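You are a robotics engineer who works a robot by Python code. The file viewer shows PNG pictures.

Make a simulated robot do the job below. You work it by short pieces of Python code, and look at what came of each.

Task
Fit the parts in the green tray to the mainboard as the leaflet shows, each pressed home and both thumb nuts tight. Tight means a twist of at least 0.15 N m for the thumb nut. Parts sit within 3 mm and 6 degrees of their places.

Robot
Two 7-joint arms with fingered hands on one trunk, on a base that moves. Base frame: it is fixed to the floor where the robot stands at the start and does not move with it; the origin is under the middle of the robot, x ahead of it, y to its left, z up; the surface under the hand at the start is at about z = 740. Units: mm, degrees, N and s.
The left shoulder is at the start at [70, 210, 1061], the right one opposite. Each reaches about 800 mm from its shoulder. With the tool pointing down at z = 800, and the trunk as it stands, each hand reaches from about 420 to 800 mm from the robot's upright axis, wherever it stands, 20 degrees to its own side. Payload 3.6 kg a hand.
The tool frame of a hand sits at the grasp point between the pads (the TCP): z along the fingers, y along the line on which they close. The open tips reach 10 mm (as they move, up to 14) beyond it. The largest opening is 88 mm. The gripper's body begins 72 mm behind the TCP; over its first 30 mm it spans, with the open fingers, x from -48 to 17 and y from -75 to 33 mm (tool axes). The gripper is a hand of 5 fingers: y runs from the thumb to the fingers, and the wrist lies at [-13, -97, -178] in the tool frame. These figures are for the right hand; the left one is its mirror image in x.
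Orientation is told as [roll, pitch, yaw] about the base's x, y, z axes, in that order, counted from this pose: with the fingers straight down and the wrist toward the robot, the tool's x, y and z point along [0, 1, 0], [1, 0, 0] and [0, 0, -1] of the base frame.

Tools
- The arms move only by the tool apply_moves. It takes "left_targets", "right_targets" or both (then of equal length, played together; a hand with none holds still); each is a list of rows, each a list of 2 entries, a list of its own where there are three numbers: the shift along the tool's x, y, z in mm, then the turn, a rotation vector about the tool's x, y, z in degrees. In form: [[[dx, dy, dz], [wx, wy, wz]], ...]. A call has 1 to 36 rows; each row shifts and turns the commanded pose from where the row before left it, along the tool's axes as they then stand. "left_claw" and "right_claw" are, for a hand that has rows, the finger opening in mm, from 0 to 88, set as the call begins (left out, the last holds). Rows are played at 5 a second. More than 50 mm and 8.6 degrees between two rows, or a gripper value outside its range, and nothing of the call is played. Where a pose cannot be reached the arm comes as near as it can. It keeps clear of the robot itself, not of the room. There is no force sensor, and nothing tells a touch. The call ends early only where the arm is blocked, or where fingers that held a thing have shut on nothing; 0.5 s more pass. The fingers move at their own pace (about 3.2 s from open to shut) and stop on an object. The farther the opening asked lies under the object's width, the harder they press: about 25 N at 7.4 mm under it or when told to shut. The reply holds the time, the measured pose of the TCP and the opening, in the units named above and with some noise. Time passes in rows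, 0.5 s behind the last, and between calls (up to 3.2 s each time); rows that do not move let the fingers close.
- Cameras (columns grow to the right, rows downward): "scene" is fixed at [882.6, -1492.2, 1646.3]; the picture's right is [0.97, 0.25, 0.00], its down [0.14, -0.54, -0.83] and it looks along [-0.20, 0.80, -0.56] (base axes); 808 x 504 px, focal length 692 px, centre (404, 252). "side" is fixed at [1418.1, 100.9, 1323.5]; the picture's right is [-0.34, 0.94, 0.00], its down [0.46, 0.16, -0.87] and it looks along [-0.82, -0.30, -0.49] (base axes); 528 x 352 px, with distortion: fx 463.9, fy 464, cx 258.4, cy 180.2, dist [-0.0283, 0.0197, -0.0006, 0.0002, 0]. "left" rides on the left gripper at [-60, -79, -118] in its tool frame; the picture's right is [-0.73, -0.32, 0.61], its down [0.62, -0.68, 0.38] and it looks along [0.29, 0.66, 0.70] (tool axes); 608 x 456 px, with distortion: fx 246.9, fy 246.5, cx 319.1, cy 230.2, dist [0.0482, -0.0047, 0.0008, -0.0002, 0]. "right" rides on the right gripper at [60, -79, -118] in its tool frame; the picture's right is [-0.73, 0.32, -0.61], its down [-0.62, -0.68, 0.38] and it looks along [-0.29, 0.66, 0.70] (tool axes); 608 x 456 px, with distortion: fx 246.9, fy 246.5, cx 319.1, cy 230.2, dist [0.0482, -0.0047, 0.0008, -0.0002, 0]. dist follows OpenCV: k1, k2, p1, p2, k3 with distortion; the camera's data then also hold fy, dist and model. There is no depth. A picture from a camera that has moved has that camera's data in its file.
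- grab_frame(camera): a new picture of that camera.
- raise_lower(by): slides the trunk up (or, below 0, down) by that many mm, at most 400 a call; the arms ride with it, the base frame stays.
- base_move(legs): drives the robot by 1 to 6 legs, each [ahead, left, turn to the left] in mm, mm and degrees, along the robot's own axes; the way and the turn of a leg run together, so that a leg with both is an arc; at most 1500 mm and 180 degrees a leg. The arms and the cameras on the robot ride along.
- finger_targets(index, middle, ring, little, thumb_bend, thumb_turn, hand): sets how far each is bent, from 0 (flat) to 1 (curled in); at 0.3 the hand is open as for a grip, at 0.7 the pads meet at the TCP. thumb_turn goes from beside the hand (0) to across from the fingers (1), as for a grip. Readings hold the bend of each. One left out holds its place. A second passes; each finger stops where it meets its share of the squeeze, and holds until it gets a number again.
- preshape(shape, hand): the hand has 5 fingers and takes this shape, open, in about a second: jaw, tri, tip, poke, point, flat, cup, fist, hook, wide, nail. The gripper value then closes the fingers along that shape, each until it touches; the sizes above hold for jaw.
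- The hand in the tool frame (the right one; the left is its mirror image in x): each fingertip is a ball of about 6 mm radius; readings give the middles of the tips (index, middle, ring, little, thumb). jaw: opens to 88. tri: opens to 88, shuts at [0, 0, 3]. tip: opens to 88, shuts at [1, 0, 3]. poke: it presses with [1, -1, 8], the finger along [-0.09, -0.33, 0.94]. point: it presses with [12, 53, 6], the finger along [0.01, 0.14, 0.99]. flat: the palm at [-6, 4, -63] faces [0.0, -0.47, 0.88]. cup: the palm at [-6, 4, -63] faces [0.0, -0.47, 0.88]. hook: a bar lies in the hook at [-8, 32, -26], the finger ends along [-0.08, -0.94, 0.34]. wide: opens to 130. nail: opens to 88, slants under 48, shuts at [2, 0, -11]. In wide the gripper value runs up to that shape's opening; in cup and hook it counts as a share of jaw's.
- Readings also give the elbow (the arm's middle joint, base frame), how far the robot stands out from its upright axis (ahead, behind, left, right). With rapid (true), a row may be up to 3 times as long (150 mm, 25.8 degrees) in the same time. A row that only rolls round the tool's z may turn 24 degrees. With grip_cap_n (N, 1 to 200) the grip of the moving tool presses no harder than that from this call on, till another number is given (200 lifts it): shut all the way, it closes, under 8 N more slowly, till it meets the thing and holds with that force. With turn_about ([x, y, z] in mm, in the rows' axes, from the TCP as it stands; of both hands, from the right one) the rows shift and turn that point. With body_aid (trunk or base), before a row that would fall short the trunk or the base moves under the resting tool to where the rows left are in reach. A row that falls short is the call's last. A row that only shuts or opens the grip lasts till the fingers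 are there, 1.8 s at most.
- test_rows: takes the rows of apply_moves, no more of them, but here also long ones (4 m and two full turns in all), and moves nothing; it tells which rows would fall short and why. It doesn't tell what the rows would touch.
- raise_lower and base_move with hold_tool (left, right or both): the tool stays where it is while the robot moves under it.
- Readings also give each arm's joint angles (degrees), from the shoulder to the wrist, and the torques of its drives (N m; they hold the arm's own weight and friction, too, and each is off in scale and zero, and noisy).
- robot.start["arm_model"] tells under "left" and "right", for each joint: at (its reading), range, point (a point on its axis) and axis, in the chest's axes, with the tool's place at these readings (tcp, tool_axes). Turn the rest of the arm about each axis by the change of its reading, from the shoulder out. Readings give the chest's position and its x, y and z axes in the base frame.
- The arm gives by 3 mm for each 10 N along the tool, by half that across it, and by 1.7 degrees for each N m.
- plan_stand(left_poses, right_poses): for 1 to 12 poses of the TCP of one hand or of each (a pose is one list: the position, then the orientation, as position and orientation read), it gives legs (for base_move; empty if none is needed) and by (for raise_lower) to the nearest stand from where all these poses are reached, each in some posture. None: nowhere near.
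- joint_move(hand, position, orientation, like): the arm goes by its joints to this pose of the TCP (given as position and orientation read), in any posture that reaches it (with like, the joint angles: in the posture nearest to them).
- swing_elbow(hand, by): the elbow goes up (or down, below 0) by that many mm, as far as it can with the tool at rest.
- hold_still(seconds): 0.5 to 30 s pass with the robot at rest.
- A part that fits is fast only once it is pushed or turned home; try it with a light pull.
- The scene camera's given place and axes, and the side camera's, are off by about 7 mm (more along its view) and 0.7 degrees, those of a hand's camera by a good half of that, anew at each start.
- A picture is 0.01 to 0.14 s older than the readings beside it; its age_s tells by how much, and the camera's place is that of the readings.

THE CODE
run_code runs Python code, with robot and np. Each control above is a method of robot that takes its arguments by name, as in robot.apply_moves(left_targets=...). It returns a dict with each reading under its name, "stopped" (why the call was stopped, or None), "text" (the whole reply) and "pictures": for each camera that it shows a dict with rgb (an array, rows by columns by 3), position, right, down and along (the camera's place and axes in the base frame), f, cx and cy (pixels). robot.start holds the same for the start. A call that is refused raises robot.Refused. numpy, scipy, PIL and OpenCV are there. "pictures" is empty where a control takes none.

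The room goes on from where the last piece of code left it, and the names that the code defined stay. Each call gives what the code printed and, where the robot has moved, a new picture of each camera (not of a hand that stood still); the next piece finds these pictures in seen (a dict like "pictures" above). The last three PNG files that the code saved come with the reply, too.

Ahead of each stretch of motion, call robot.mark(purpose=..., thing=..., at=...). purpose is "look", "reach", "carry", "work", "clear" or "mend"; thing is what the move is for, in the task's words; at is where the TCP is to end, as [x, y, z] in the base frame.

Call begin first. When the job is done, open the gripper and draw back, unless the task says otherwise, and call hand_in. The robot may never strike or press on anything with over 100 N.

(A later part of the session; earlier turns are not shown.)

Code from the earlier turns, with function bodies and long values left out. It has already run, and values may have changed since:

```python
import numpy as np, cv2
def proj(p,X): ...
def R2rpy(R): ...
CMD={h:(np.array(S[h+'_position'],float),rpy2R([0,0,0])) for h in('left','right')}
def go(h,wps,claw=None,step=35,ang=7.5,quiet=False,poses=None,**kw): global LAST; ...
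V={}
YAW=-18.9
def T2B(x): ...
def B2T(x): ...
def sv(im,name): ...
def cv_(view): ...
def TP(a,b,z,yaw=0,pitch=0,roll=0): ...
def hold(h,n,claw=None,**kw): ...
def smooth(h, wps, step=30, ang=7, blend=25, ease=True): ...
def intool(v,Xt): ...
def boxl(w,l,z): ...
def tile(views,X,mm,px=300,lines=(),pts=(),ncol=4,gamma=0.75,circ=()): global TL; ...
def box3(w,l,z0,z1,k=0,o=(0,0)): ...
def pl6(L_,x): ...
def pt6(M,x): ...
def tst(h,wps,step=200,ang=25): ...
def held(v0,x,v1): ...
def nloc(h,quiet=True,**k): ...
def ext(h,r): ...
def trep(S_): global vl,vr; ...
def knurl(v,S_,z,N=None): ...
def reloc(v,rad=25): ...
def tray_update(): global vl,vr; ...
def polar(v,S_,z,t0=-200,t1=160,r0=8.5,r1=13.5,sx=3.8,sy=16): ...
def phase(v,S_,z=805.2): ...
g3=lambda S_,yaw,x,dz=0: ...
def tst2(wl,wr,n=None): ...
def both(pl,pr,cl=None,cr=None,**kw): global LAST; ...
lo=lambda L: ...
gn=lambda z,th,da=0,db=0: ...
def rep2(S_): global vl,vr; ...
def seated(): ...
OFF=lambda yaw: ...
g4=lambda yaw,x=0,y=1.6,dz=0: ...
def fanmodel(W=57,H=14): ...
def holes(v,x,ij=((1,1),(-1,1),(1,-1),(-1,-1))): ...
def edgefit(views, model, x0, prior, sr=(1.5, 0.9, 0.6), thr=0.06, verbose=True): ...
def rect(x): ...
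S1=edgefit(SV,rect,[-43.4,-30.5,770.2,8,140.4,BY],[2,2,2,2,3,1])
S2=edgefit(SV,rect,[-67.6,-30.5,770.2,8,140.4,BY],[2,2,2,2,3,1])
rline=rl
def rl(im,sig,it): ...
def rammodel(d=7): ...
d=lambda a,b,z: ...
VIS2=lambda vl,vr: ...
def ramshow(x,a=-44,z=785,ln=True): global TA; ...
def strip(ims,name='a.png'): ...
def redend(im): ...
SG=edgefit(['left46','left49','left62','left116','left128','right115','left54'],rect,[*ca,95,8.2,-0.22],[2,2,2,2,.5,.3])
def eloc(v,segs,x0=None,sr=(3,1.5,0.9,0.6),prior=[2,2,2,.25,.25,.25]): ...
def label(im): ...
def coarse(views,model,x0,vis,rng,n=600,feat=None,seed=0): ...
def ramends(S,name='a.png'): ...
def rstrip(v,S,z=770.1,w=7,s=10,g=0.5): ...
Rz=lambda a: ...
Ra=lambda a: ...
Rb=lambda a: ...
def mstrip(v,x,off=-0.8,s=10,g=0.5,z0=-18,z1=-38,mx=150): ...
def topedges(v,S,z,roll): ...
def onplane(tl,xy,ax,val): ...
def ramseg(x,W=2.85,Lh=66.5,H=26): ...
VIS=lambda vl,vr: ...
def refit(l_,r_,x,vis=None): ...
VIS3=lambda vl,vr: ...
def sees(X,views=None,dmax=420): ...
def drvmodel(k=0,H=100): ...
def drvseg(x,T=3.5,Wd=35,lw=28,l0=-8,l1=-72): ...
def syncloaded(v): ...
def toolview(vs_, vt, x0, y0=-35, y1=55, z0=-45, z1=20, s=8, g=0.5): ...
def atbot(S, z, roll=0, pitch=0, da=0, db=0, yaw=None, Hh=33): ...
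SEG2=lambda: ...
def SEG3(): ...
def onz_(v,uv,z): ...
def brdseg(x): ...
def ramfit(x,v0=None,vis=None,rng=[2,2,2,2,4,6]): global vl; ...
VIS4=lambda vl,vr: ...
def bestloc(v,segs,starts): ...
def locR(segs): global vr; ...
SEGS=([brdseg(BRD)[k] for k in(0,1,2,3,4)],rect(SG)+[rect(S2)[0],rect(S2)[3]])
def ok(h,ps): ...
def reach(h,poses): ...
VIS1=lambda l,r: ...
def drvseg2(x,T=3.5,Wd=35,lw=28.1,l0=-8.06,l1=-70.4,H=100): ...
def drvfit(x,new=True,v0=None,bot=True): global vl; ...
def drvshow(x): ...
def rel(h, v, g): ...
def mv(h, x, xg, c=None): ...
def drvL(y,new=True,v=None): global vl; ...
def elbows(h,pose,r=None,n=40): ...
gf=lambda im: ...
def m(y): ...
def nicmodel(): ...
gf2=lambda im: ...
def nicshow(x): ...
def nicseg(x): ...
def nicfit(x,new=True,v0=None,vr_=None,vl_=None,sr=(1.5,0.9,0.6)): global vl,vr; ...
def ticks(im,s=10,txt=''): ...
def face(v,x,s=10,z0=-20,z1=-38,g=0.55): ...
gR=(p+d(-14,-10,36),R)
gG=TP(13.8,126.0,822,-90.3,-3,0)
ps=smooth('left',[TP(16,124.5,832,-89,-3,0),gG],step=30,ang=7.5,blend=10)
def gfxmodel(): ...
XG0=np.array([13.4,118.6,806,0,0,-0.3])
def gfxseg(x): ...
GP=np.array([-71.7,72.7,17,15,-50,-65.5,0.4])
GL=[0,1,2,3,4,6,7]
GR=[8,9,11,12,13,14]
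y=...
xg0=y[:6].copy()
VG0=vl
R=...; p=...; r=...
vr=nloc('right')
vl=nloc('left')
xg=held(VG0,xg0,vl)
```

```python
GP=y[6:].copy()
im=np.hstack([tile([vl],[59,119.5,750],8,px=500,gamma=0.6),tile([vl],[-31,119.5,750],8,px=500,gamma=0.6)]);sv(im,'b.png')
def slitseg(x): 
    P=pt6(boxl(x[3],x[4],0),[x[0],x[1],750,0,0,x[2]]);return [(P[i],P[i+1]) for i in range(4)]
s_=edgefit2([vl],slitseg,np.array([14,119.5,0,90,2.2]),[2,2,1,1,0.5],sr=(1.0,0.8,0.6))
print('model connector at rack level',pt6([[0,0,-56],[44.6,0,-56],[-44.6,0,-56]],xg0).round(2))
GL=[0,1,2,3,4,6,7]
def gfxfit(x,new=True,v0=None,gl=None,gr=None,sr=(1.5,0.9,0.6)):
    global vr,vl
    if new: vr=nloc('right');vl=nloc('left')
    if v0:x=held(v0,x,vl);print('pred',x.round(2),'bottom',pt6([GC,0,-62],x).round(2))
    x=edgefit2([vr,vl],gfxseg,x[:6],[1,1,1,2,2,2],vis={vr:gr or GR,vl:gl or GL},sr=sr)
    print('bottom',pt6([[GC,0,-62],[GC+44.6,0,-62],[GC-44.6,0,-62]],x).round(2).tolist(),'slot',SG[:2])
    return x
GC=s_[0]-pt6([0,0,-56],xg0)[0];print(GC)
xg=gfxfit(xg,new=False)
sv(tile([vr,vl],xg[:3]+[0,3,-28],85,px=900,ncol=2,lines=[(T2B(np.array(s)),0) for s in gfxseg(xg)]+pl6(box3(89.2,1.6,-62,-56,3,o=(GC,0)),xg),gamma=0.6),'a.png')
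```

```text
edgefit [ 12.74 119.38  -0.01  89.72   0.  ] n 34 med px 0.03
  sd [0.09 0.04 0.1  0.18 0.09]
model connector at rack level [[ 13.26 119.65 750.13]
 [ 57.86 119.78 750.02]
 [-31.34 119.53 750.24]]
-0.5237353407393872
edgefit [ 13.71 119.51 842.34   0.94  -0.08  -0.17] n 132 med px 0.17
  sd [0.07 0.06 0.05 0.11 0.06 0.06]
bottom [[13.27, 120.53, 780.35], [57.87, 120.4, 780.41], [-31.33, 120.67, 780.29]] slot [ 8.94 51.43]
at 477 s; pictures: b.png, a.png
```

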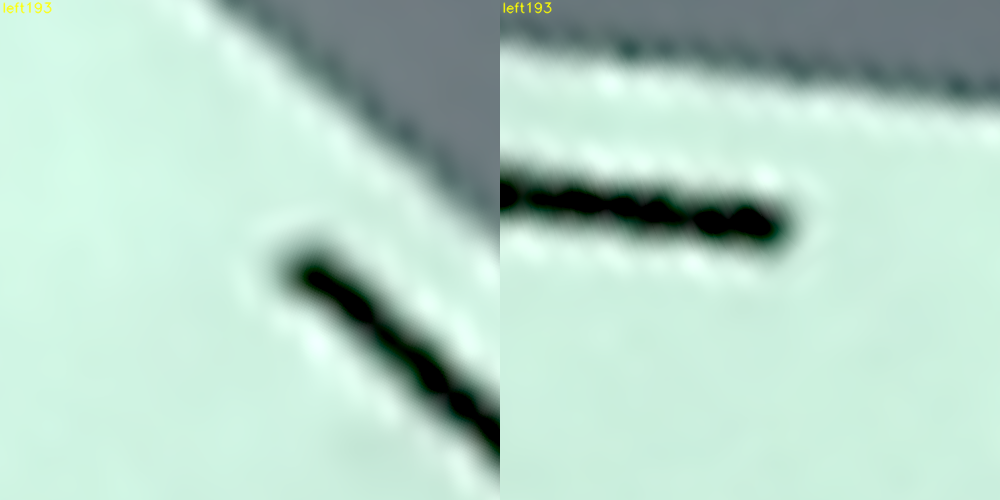

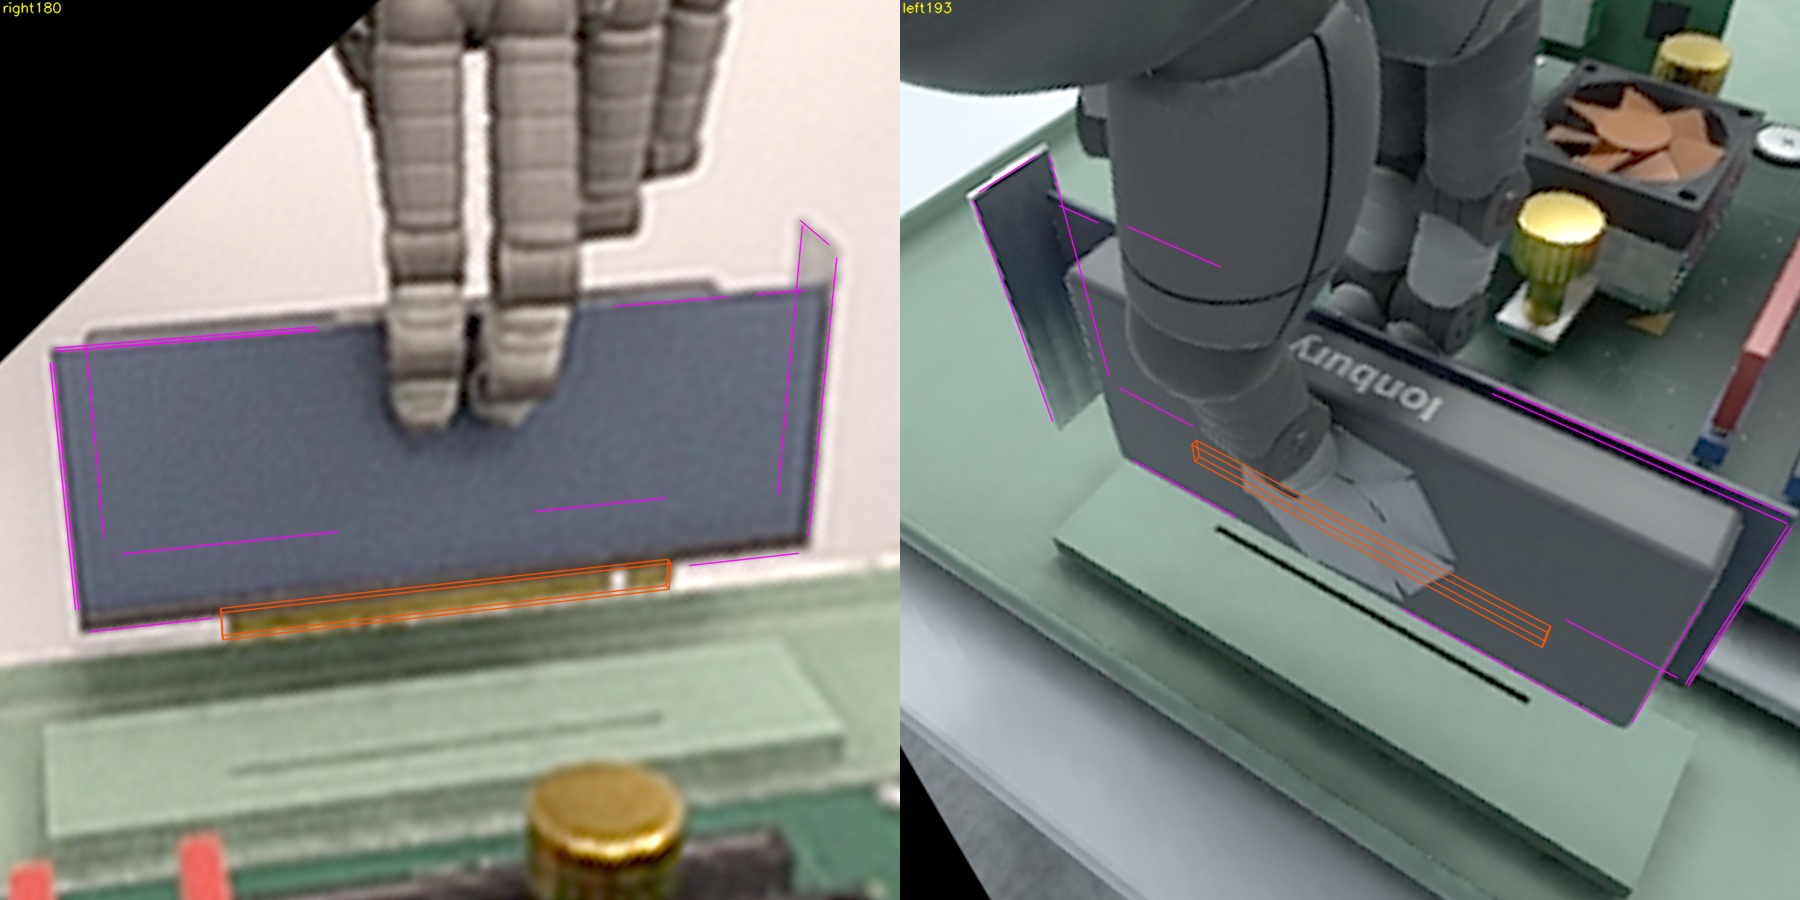

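```python
GC=0.0
g=mv('left',xg,atbot(SG,835,Hh=62));v0=vl
print(B2T(g[0]),R2rpy(g[1])-[0,0,YAW])
ps=smooth('left',[(g[0]+d(0.5,7,6),g[1]),g],step=16,blend=8)
ok('left',ps)
r=go('left',None,poses=ps);print(ext('left',r))
xg=gfxfit(xg,v0=v0)
def gfxshow(x):
    L=pl6(gfxmodel()[:6]+gfxmodel()[12:18]+gfxmodel()[24:],x)+[rline(SG,2)]
    sv(tile([vr,vl],x[:3]+[0,3,-32],85,px=900,ncol=2,lines=pl6(gfxmodel(),x)+[rline(SG,2)],gamma=0.6),'a.png')
    sv(np.vstack([np.hstack([tile([vr],[a,51.4,773],20,px=650,lines=l,gamma=0.5) for a in (-28,47)]) for l in ([],L)]),'b.png')
gfxshow(xg)
```

```text
[  9.52  55.98 826.58] [ -0.07  -3.94 -90.34]
t 478.7 stopped None
left pos [592.3, 87.6, 826.6] ori [-0.2, -3.9, -108.9] gap 10.2 | cmd [591.1  86.4 826.6] [  -0.1   -3.9 -108.9]
   q [99.1, 65.6, -112.2, 104.3, 129.5, -55.0, -69.6] tau [12.19, -2.46, 6.39, 0.03, 0.75, 0.35, -0.11]
   tips [[-8.4, 9.9, 3.0], [7.9, 11.4, 3.0], [20.8, -4.0, -55.2], [30.9, -4.7, -59.0], [-0.6, -13.0, 3.2]]
[ 1.07  3.15 -0.63  0.02 -0.01  0.04]
right181 pnp n 16 rms px 0.08 | tool [  35.65 -128.69  848.8 ] cmd- [-1.41  2.19 -1.18]
left194 pnp n 12 rms px 0.07 | tool [  9.12  57.86 826.82] cmd- [ 0.4  -1.88 -0.24]
pred [  9.64  51.68 835.79   0.23   0.18  -0.19] bottom [  9.44  51.93 773.8 ]
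edgefit [  8.91  50.42 835.66   2.82   0.05  -1.48] n 127 med px 0.18
  sd [0.07 0.07 0.06 0.11 0.07 0.06]
bottom [[8.94, 53.47, 773.74], [53.52, 52.32, 773.7], [-35.65, 54.62, 773.78]] slot [ 8.94 51.43]
at 479 s; pictures: scene, left, side, a.png, b.png
```

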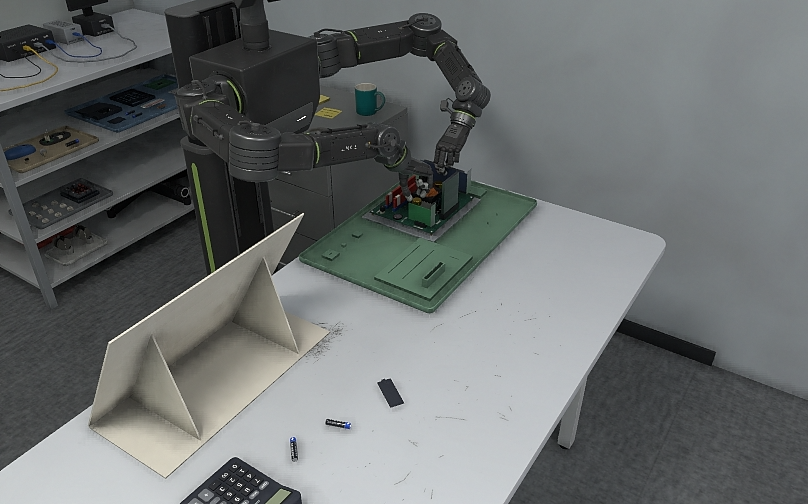

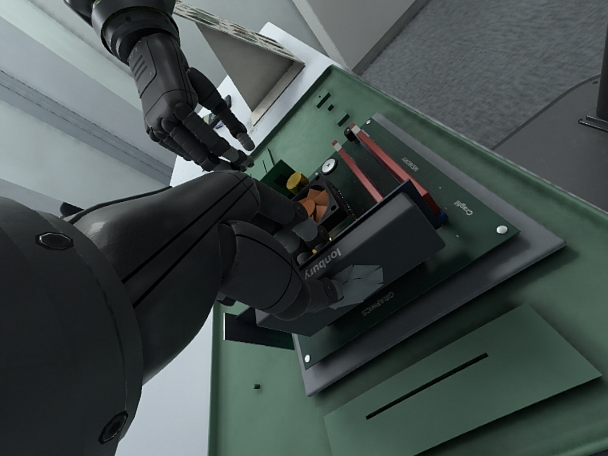

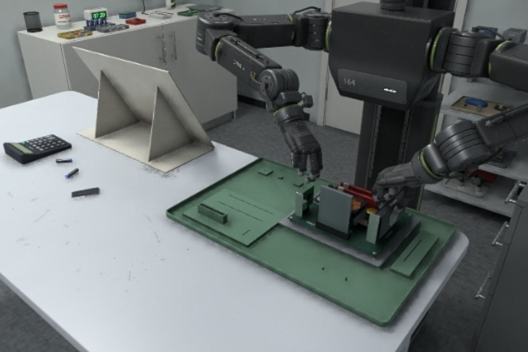

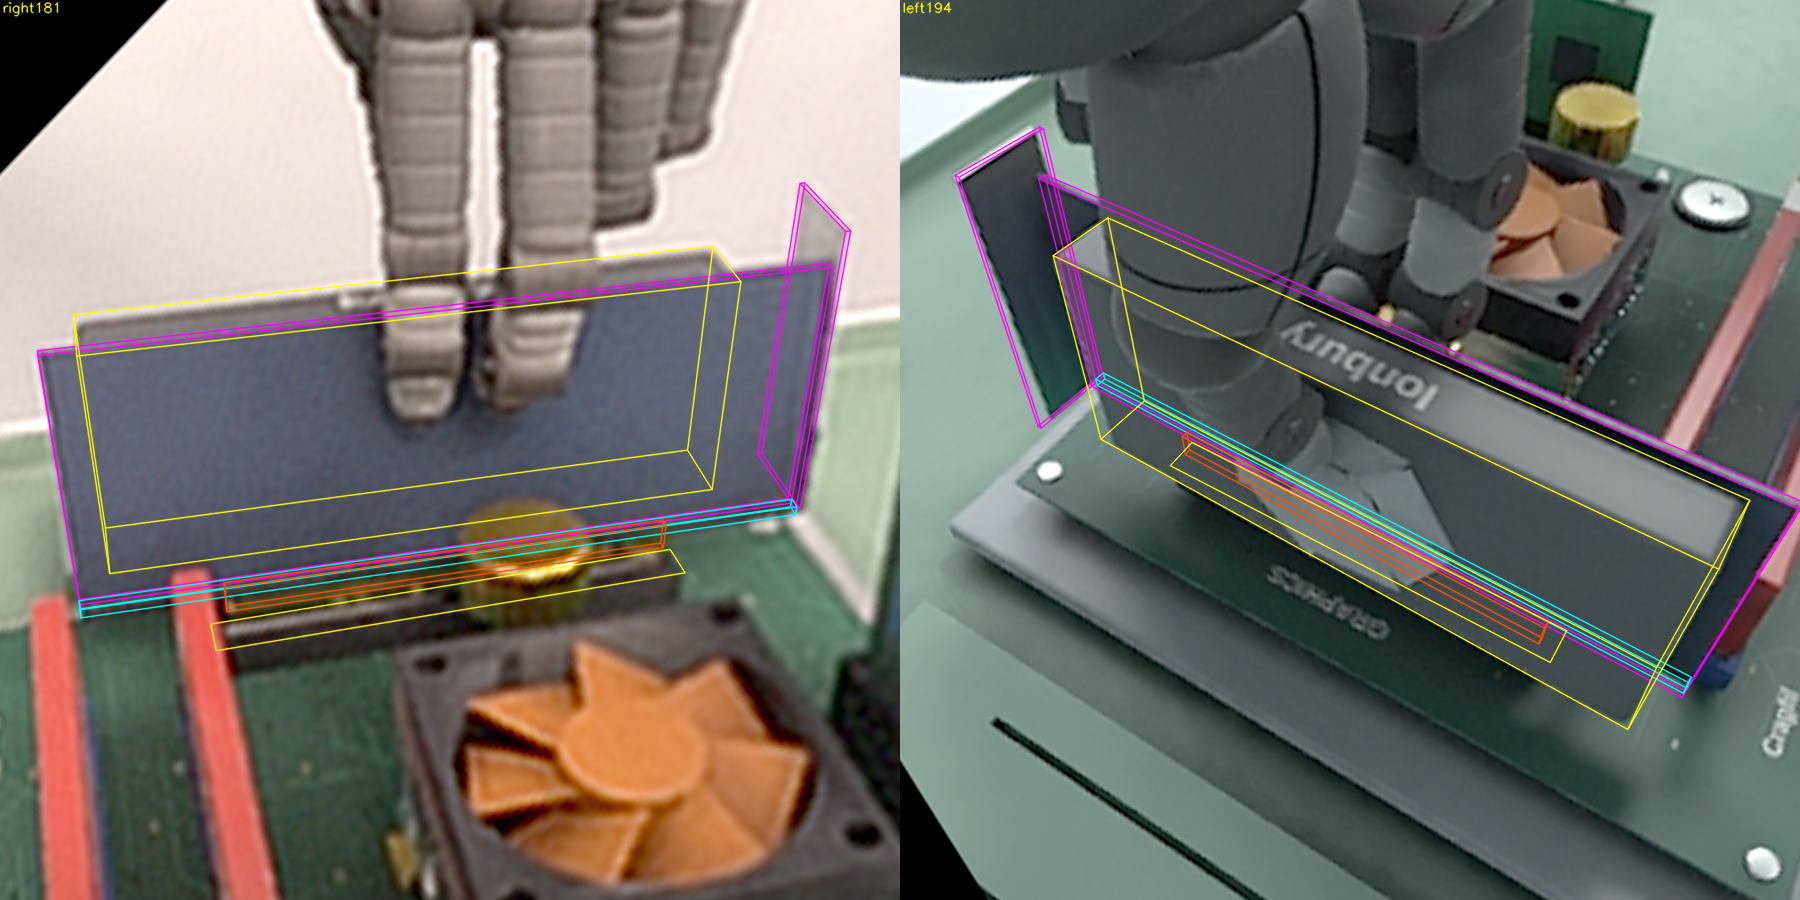

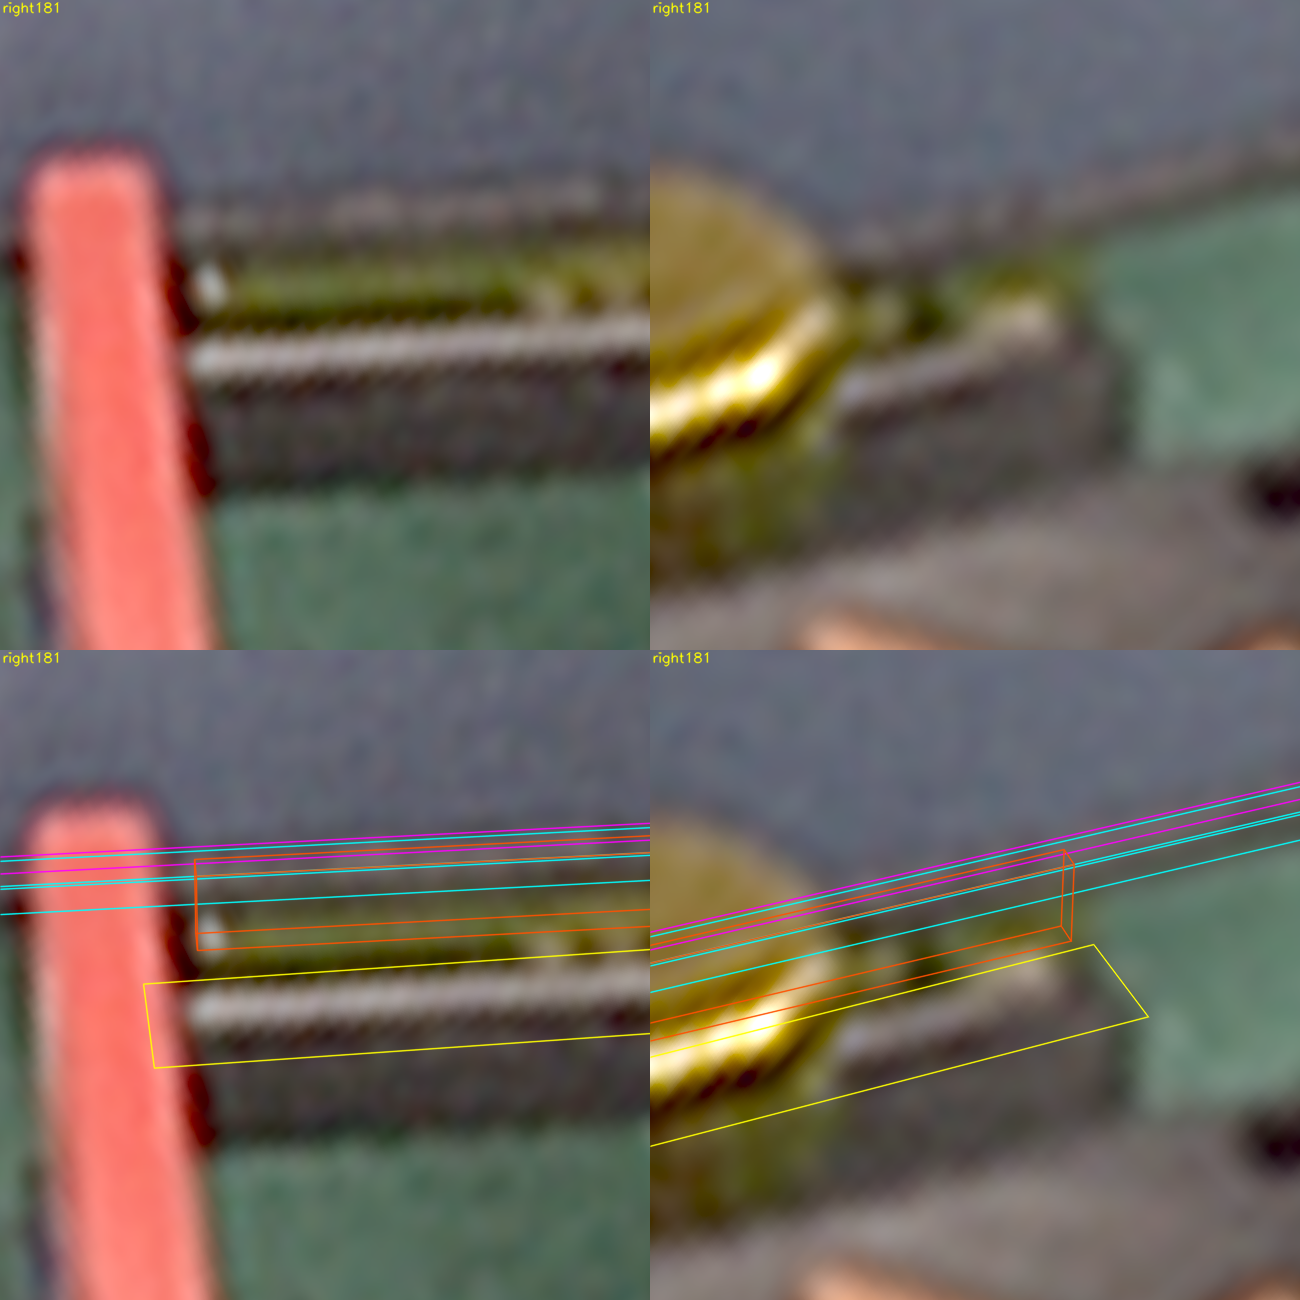

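```python
def gface(v,x,y=-0.8,s=9,z0=-48,z1=-76,g=0.6,mx=200,key='rgbf'):
    c=cv_(v);aa,zz=np.meshgrid(np.arange(-80,80,1/s),np.arange(z0,z1,-1/s));X=pt6(np.c_[aa.ravel(),0*aa.ravel()+y,zz.ravel()],x);uv=proj(c,T2B(X)).reshape(*aa.shape,2).astype(np.float32)
    raw=cv2.remap(V[v][key].astype(np.float32),uv[...,0],uv[...,1],cv2.INTER_CUBIC);im=(255*(raw.clip(0,mx)/mx)**g).astype(np.uint8)
    for a in range(-70,71,10): cv2.line(im,(int((80+a)*s),0),(int((80+a)*s),8),(255,255,0),1);cv2.putText(im,str(a),(int((80+a)*s)-8,20),0,0.35,(255,255,0))
    for a in (-44.6,44.6,-72,72): im[::6,int((80+a)*s)]=(255,0,255)
    return im,raw
x180=np.array([13.71,119.51,842.34,0.94,-0.08,-0.17])
i1,r1=gface('right180',x180);i2,r2=gface(vr,xg,mx=90)
i3,r3=gface('right179',np.array([SG[0],SG[1],832,0,0,-0.22]),y=-4.1,mx=90)
def edges(raw,z,s=9,z0=-48):
    pr=raw[int((z0-z-0.7)*s):int((z0-z+0.7)*s)].mean((0,2));g=np.abs(np.gradient(cv2.GaussianBlur(pr[None],(0,0),3)[0]));ii=[i for i in range(1,len(g)-1) if g[i]>g[i-1] and g[i]>=g[i+1] and g[i]>0.35*g.max()];return (np.array(ii)/s-80).round(2)
print(edges(r1,-50),edges(r1,-58.5),edges(r1,-59.5))
# the slot from above, in a picture of the left camera
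def gtop(v,s=9,z=769.3,mx=110):
    c=cv_(v);aa,bb=np.meshgrid(np.arange(-80,80,1/s),np.arange(9,-9,-1/s));X=pt6(np.c_[aa.ravel(),bb.ravel(),0*aa.ravel()],[SG[0],SG[1],z,0,0,SG[5]]);uv=proj(c,T2B(X)).reshape(*aa.shape,2).astype(np.float32)
    im=(255*(cv2.remap(V[v]['rgbf'].astype(np.float32),uv[...,0],uv[...,1],cv2.INTER_CUBIC).clip(0,mx)/mx)**0.6).astype(np.uint8)
    for a in (-44.6,44.6): im[::6,int((80+a)*s)]=(255,0,255)
    im[9*s,::8]=(255,0,255)
    return im
sv(np.vstack([i1,i2,i3,gtop('left190'),gtop('right106'),gtop('right165',mx=60)]),'a.png')
```

```text
[-71.67  73.78] [-44.22  32.22  34.44  45.22] [-44.22  32.22  34.56  45.11]
at 479 s; pictures: a.png
```

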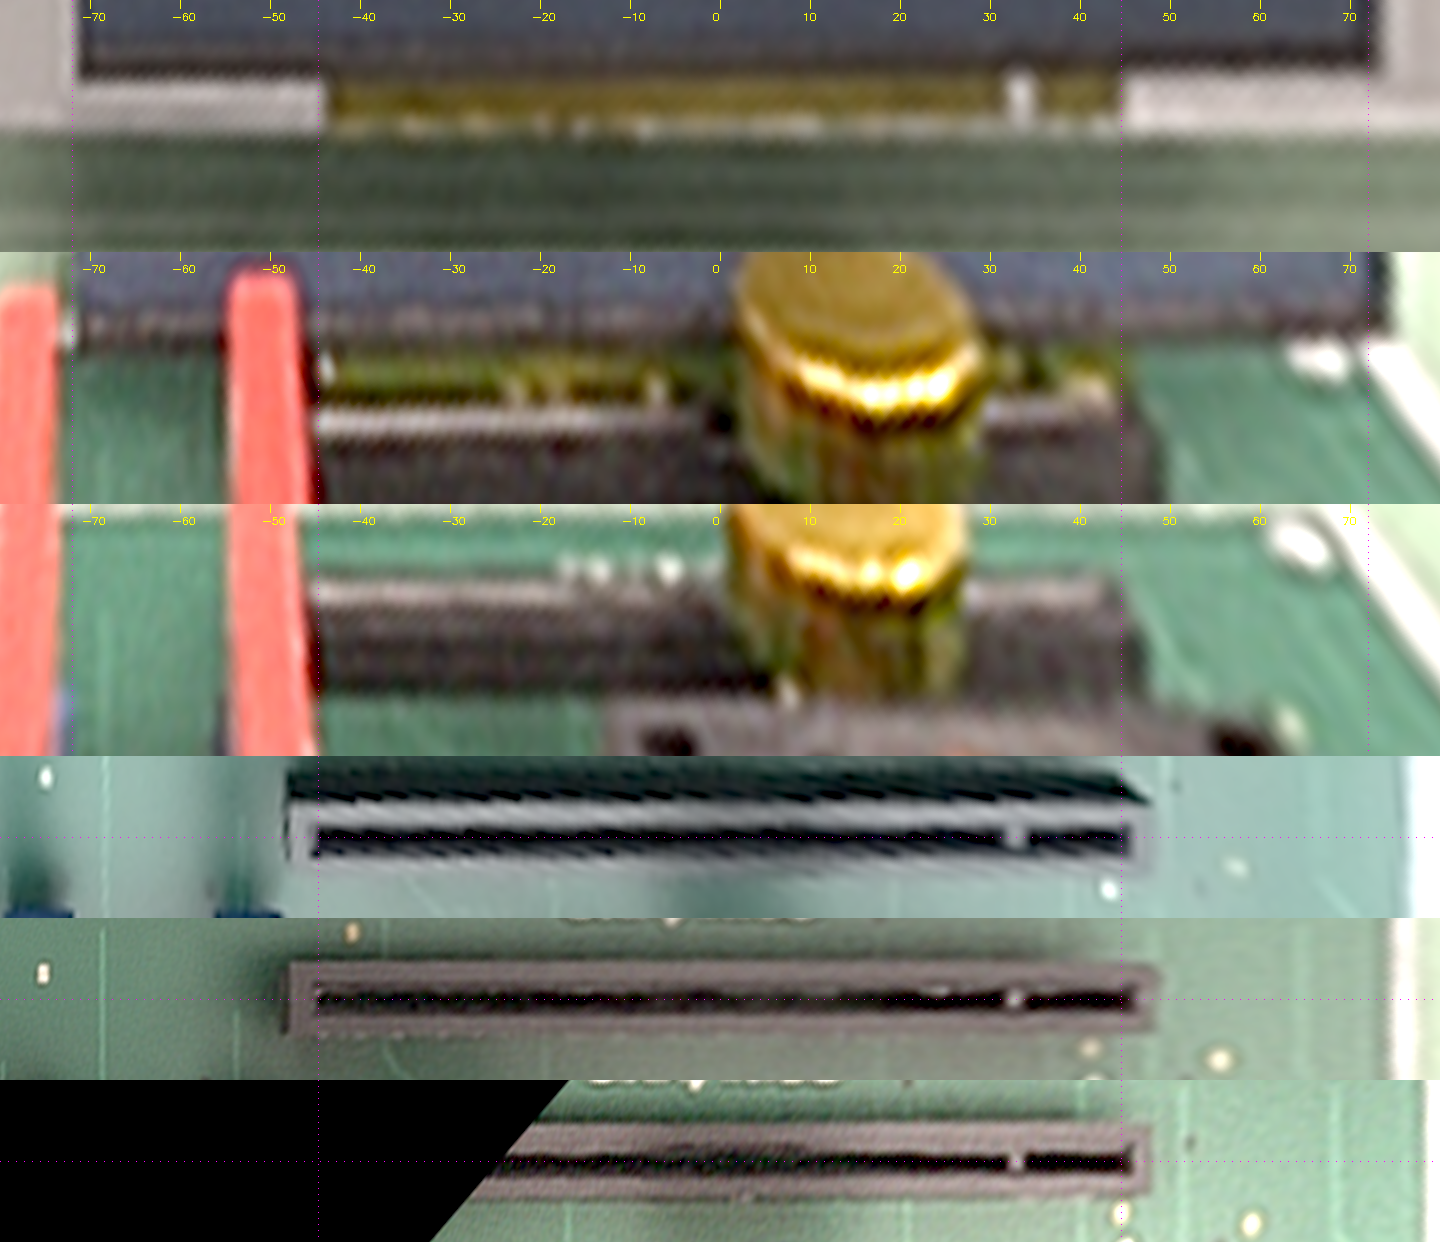

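```python
L=pl6(box3(143.9,1.6,-55,0,0)+box3(143.9,2.6,-56,-54,1,o=(0,-2.1)),xg)+[rline(SG,2),rline(S1,2),rline(S2,2)]+[(T2B(np.array(s)),1) for s in SEGS[0]]
im=np.vstack([np.hstack([tile([vl],[-63,53,785],16,px=600,gamma=0.5,lines=l),tile([vl],[-63,52,832],10,px=600,gamma=0.5,lines=l),tile([vr],[-63,52,808],32,px=600,gamma=0.6,lines=l)]) for l in ([],L)]);sv(im,'a.png')
sv(tile([vr,vl],[0,30,765],130,px=900,ncol=2,gamma=0.55,lines=L),'b.png')
for v,ids in ((vl,GL),(vr,[8,9,11,12,14])):
    x=edgefit2([v],gfxseg,xg,[1,1 if v==vl else 0.02,0.02,1 if v==vl else 0.02,1,1 if v==vl else 0.02],vis={v:ids},sr=(1.2,0.8,0.6));print(v,pt6([0,0,-62],x).round(2))
```

```text
edgefit [  9.41  50.47 835.66   2.72   0.32  -1.64] n 69 med px 0.11
  sd [0.11 0.08 0.02 0.13 0.17 0.12]
left194 [  9.16  53.42 773.73]
edgefit [  8.78  50.42 835.66   2.82  -0.04  -1.48] n 55 med px 0.14
  sd [0.06 0.02 0.02 0.02 0.08 0.02]
right181 [  8.9   53.46 773.74]
at 479 s; pictures: a.png, b.png
```

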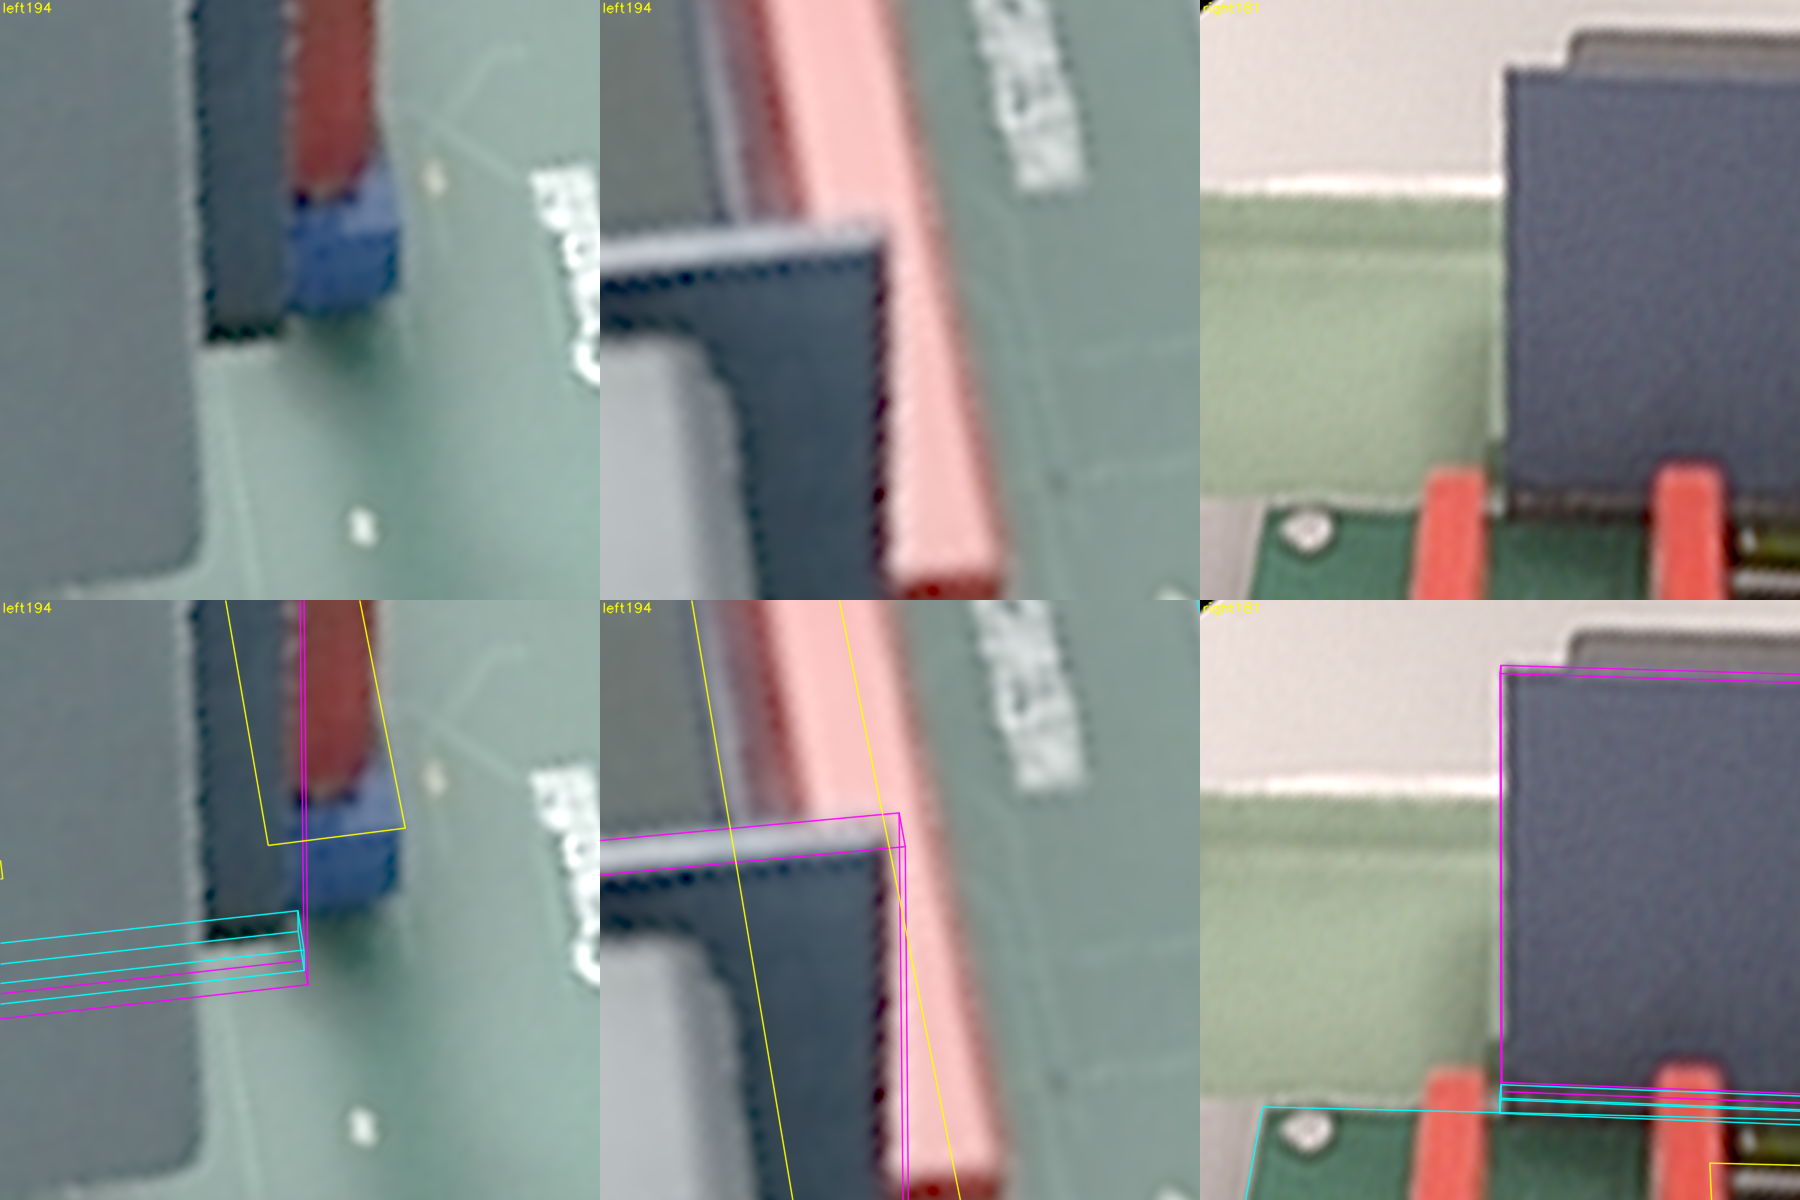

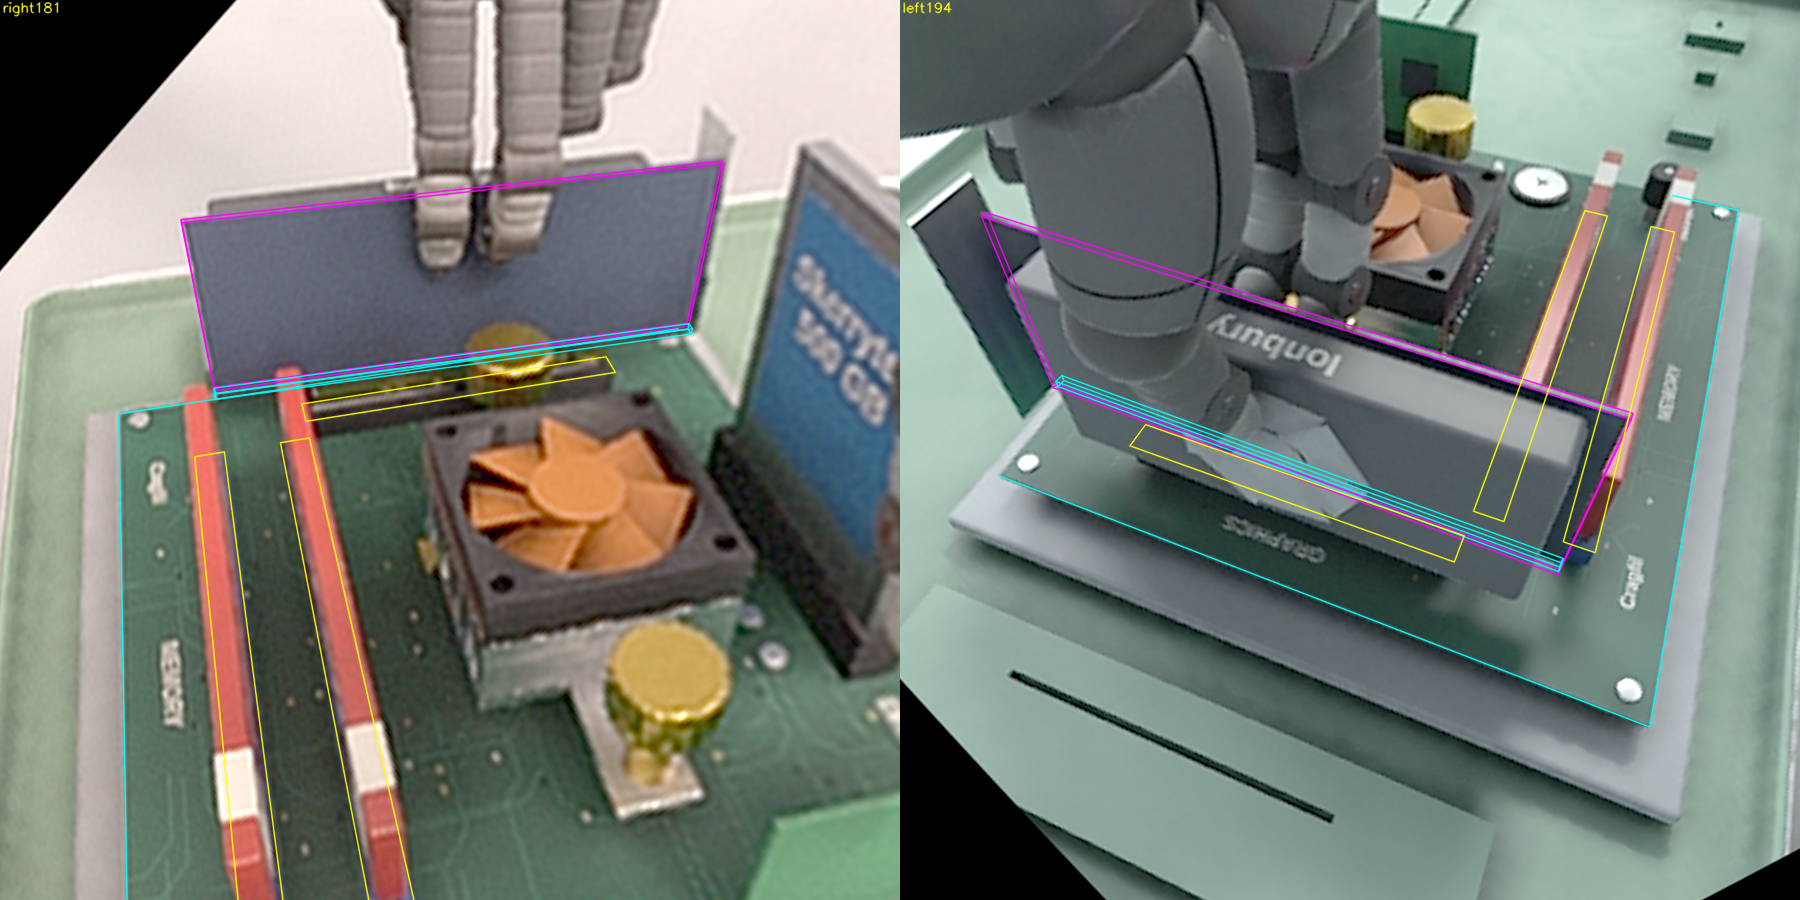

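```python
xr=np.array([12.9,119.0,806.13,0.4,0,0.0])
def LL(x): return pl6(box3(143.9,1.6,-55,0,0)+box3(143.9,2.6,-56,-54,1,o=(0,-2.1))+box3(120,14.2,-49.9,-2,2,o=(-5.5,7.9))+box3(1,18.1,-55,8.5,0,o=(72.1,6.05)),x)
rows=[]
for P in ([-68,6,-50],[66,12,-50]):
    rows.append(np.hstack([tile([v],pt6(P,x),14,px=600,gamma=0.5,lines=LL(x)) for v,x in (('left192',xr),('left193',x180),(vl,xg))]))
sv(np.vstack(rows),'a.png')
```

```text
at 479 s; pictures: a.png
```

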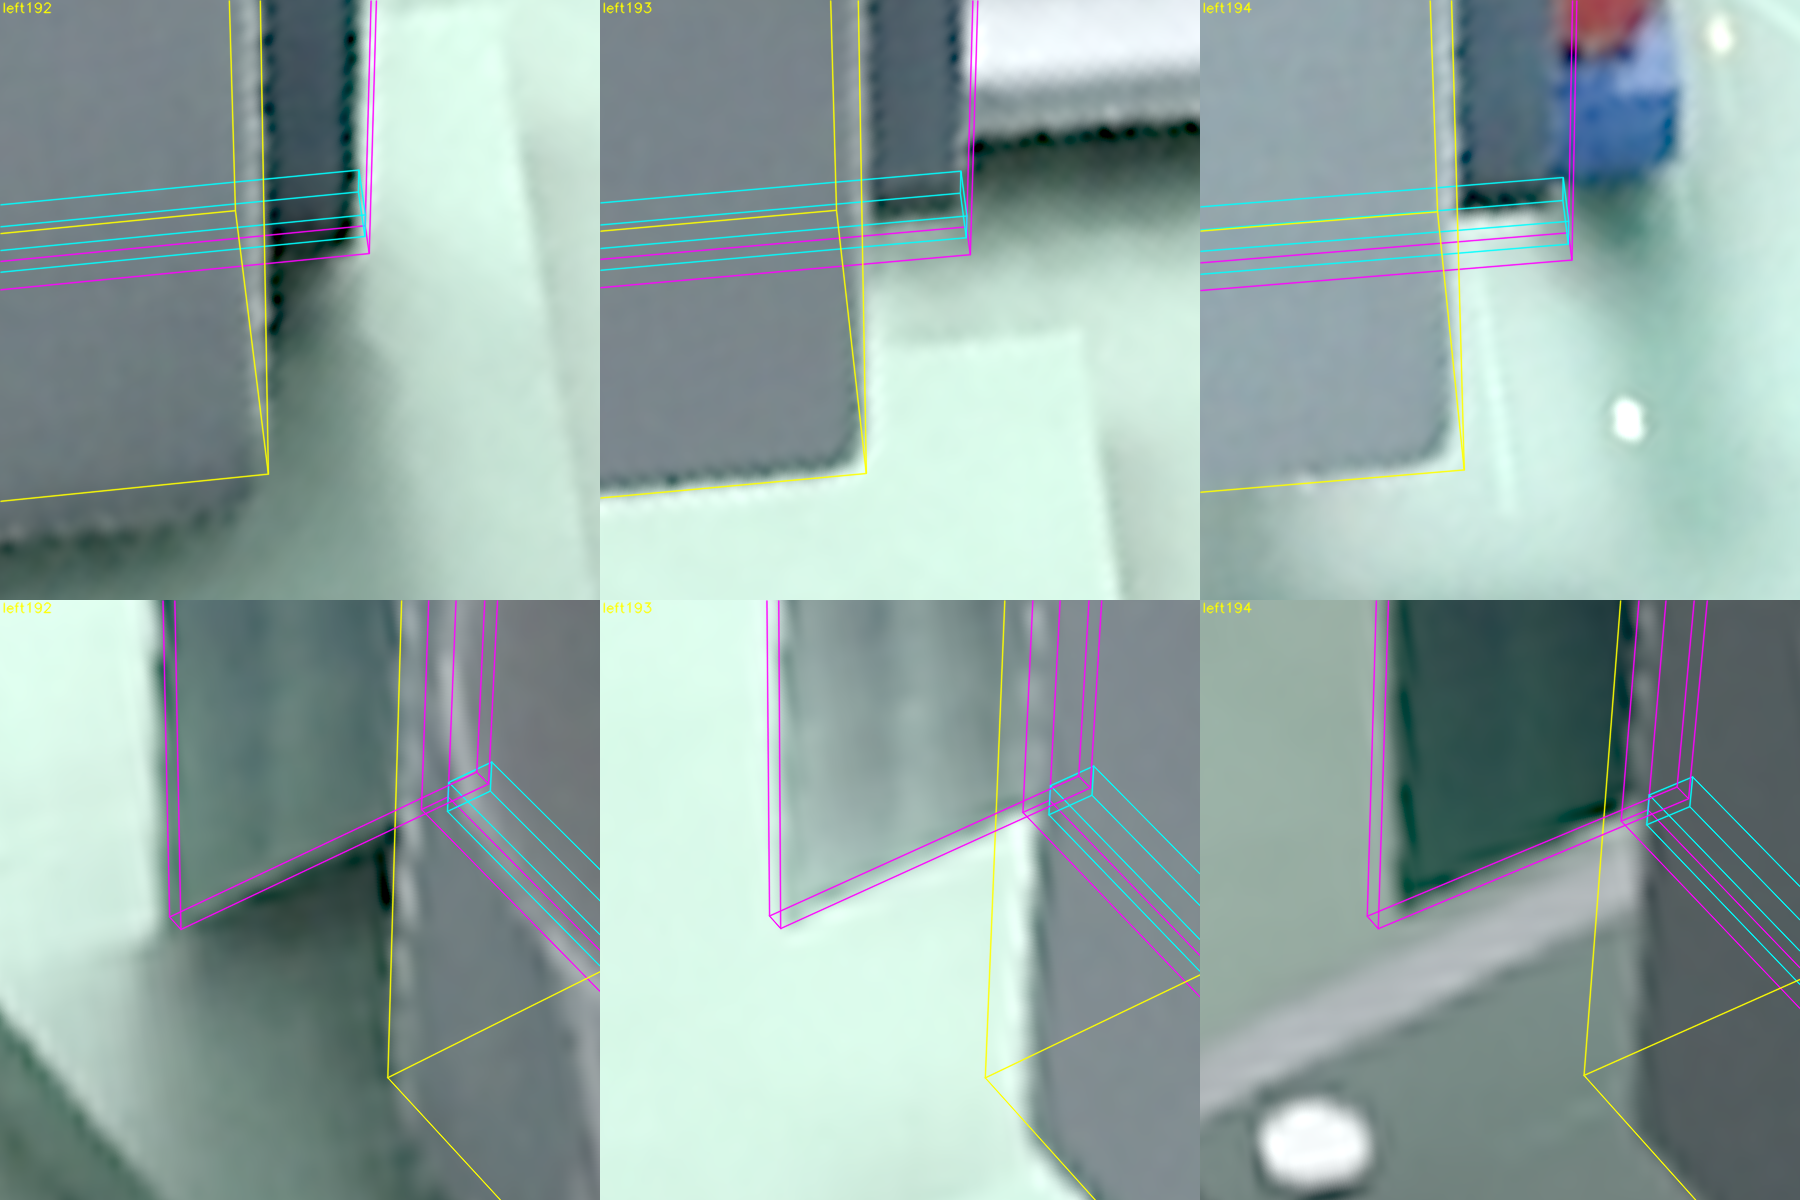

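```python
def gfxseg(x):
    P=x[6:] if len(x)>6 else GP
    an,ab,bl,sl,sb,sn,e,bb,pb,sf,bt=P;t=0.8
    S=[((an,-t,-2),(an,-t,-52)),((an+1,t,0),(-25,t,0)),((an+1,-t,0),(-25,-t,0)),
       ((sn+3,sl,sb),(-20,sl,sb)),((28,sl,sb),(48,sl,sb)),((sn,sl,-6),(sn,sl,-46)),
       ((ab,bl,7),(ab,bl,-52)),((ab-1,bl-1,bt),(ab-1,0,bt)),
       ((an+e,-t,-2),(an+e,-t,-52)),((ab-e,-3,7),(ab-e,-3,-52)),((58,t,-e),(68,t,-e)),((-64,-t,0),(-25,-t,0)),((30,-t,0),(52,-t,0)),
       ((-70,-3.4,-56+e),(-47,-3.4,-56+e)),((47,-3.4,-56+e),(70,-3.4,-56+e)),
       ((ab-1,bl-1,bb),(ab-1,4,bb)),((an+0.5,t,pb),(an+4.3,t,pb)),((sf,sl,-8),(sf,sl,-48))]
    return [tuple(pt6(s,x[:6])) for s in S]
GL=[0,1,2,3,4,6,7,15,17]
def rackpose(y):
    x=np.array([0,0,y[0],y[1],y[2],y[3]]);B=pt6([0,0,-57],x);x[:2]=np.array([12.85,119.38])-B[:2];return x
y=edgefit2(['left191','left192','right179'],lambda y:gfxseg(np.r_[rackpose(y),y[4:]]),np.array([806.1,0.3,0,0,-71.6,72.7,15.6,16.3,-52,-65.5,0.5,-56,-55,53,8.5]),[0.5,1,0.05,0.05,1,1,1,1,0.2,0.01,0.3,1,0.01,1,0.5],vis={'left191':GL,'left192':[0,1,2,3,6,7,15,17],'right179':[8,11,12]},sr=(1.5,1.0,0.8,0.6))
GP=y[4:].copy();xr=rackpose(y);print(xr.round(2))
xl=edgefit2([vl],gfxseg,np.array([9.5,50.8,835.7,0.7,0.2,-1.0]),[1,1,1,1,1,1],vis={vl:GL},sr=(1.5,1.0,0.8,0.6));print('left only',pt6([[0,0,-62],[44.6,0,-62],[-44.6,0,-62]],xl).round(2).tolist())
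GR=[8,11,12]
xg=gfxfit(xl,new=False)
sv(np.hstack([tile([v],x[:3]+[0,3,-28],85,px=900,ncol=2,lines=[(T2B(np.array(gfxseg(x)[i])),0) for i in GL+[16]],gamma=0.6) for v,x in (('left192',xr),(vl,xg))]),'a.png')
```

```text
edgefit [806.07   0.65   0.05  -0.02 -71.48  73.53  15.27  15.77 -52.09 -65.5
   0.44 -55.66 -55.    53.55   7.98] n 220 med px 0.10
  sd [0.07 0.06 0.06 0.05 0.05 0.55 0.36 0.13 0.25 0.01 0.08 0.72 0.01 0.22
 0.44]
[ 12.9  118.73 806.07   0.65   0.05  -0.02]
edgefit [  8.83  50.94 836.19  -0.17   0.15  -1.53] n 90 med px 0.10
  sd [0.08 0.12 0.12 0.11 0.12 0.1 ]
left only [[8.66, 50.75, 774.19], [53.25, 49.56, 774.07], [-35.92, 51.95, 774.31]]
edgefit [  8.48  50.65 835.91  -0.03  -0.29  -1.17] n 125 med px 0.15
  sd [0.06 0.05 0.05 0.13 0.06 0.05]
bottom [[8.8, 50.61, 773.91], [53.39, 49.7, 774.14], [-35.79, 51.52, 773.69]] slot [ 8.94 51.43]
at 479 s; pictures: a.png
```

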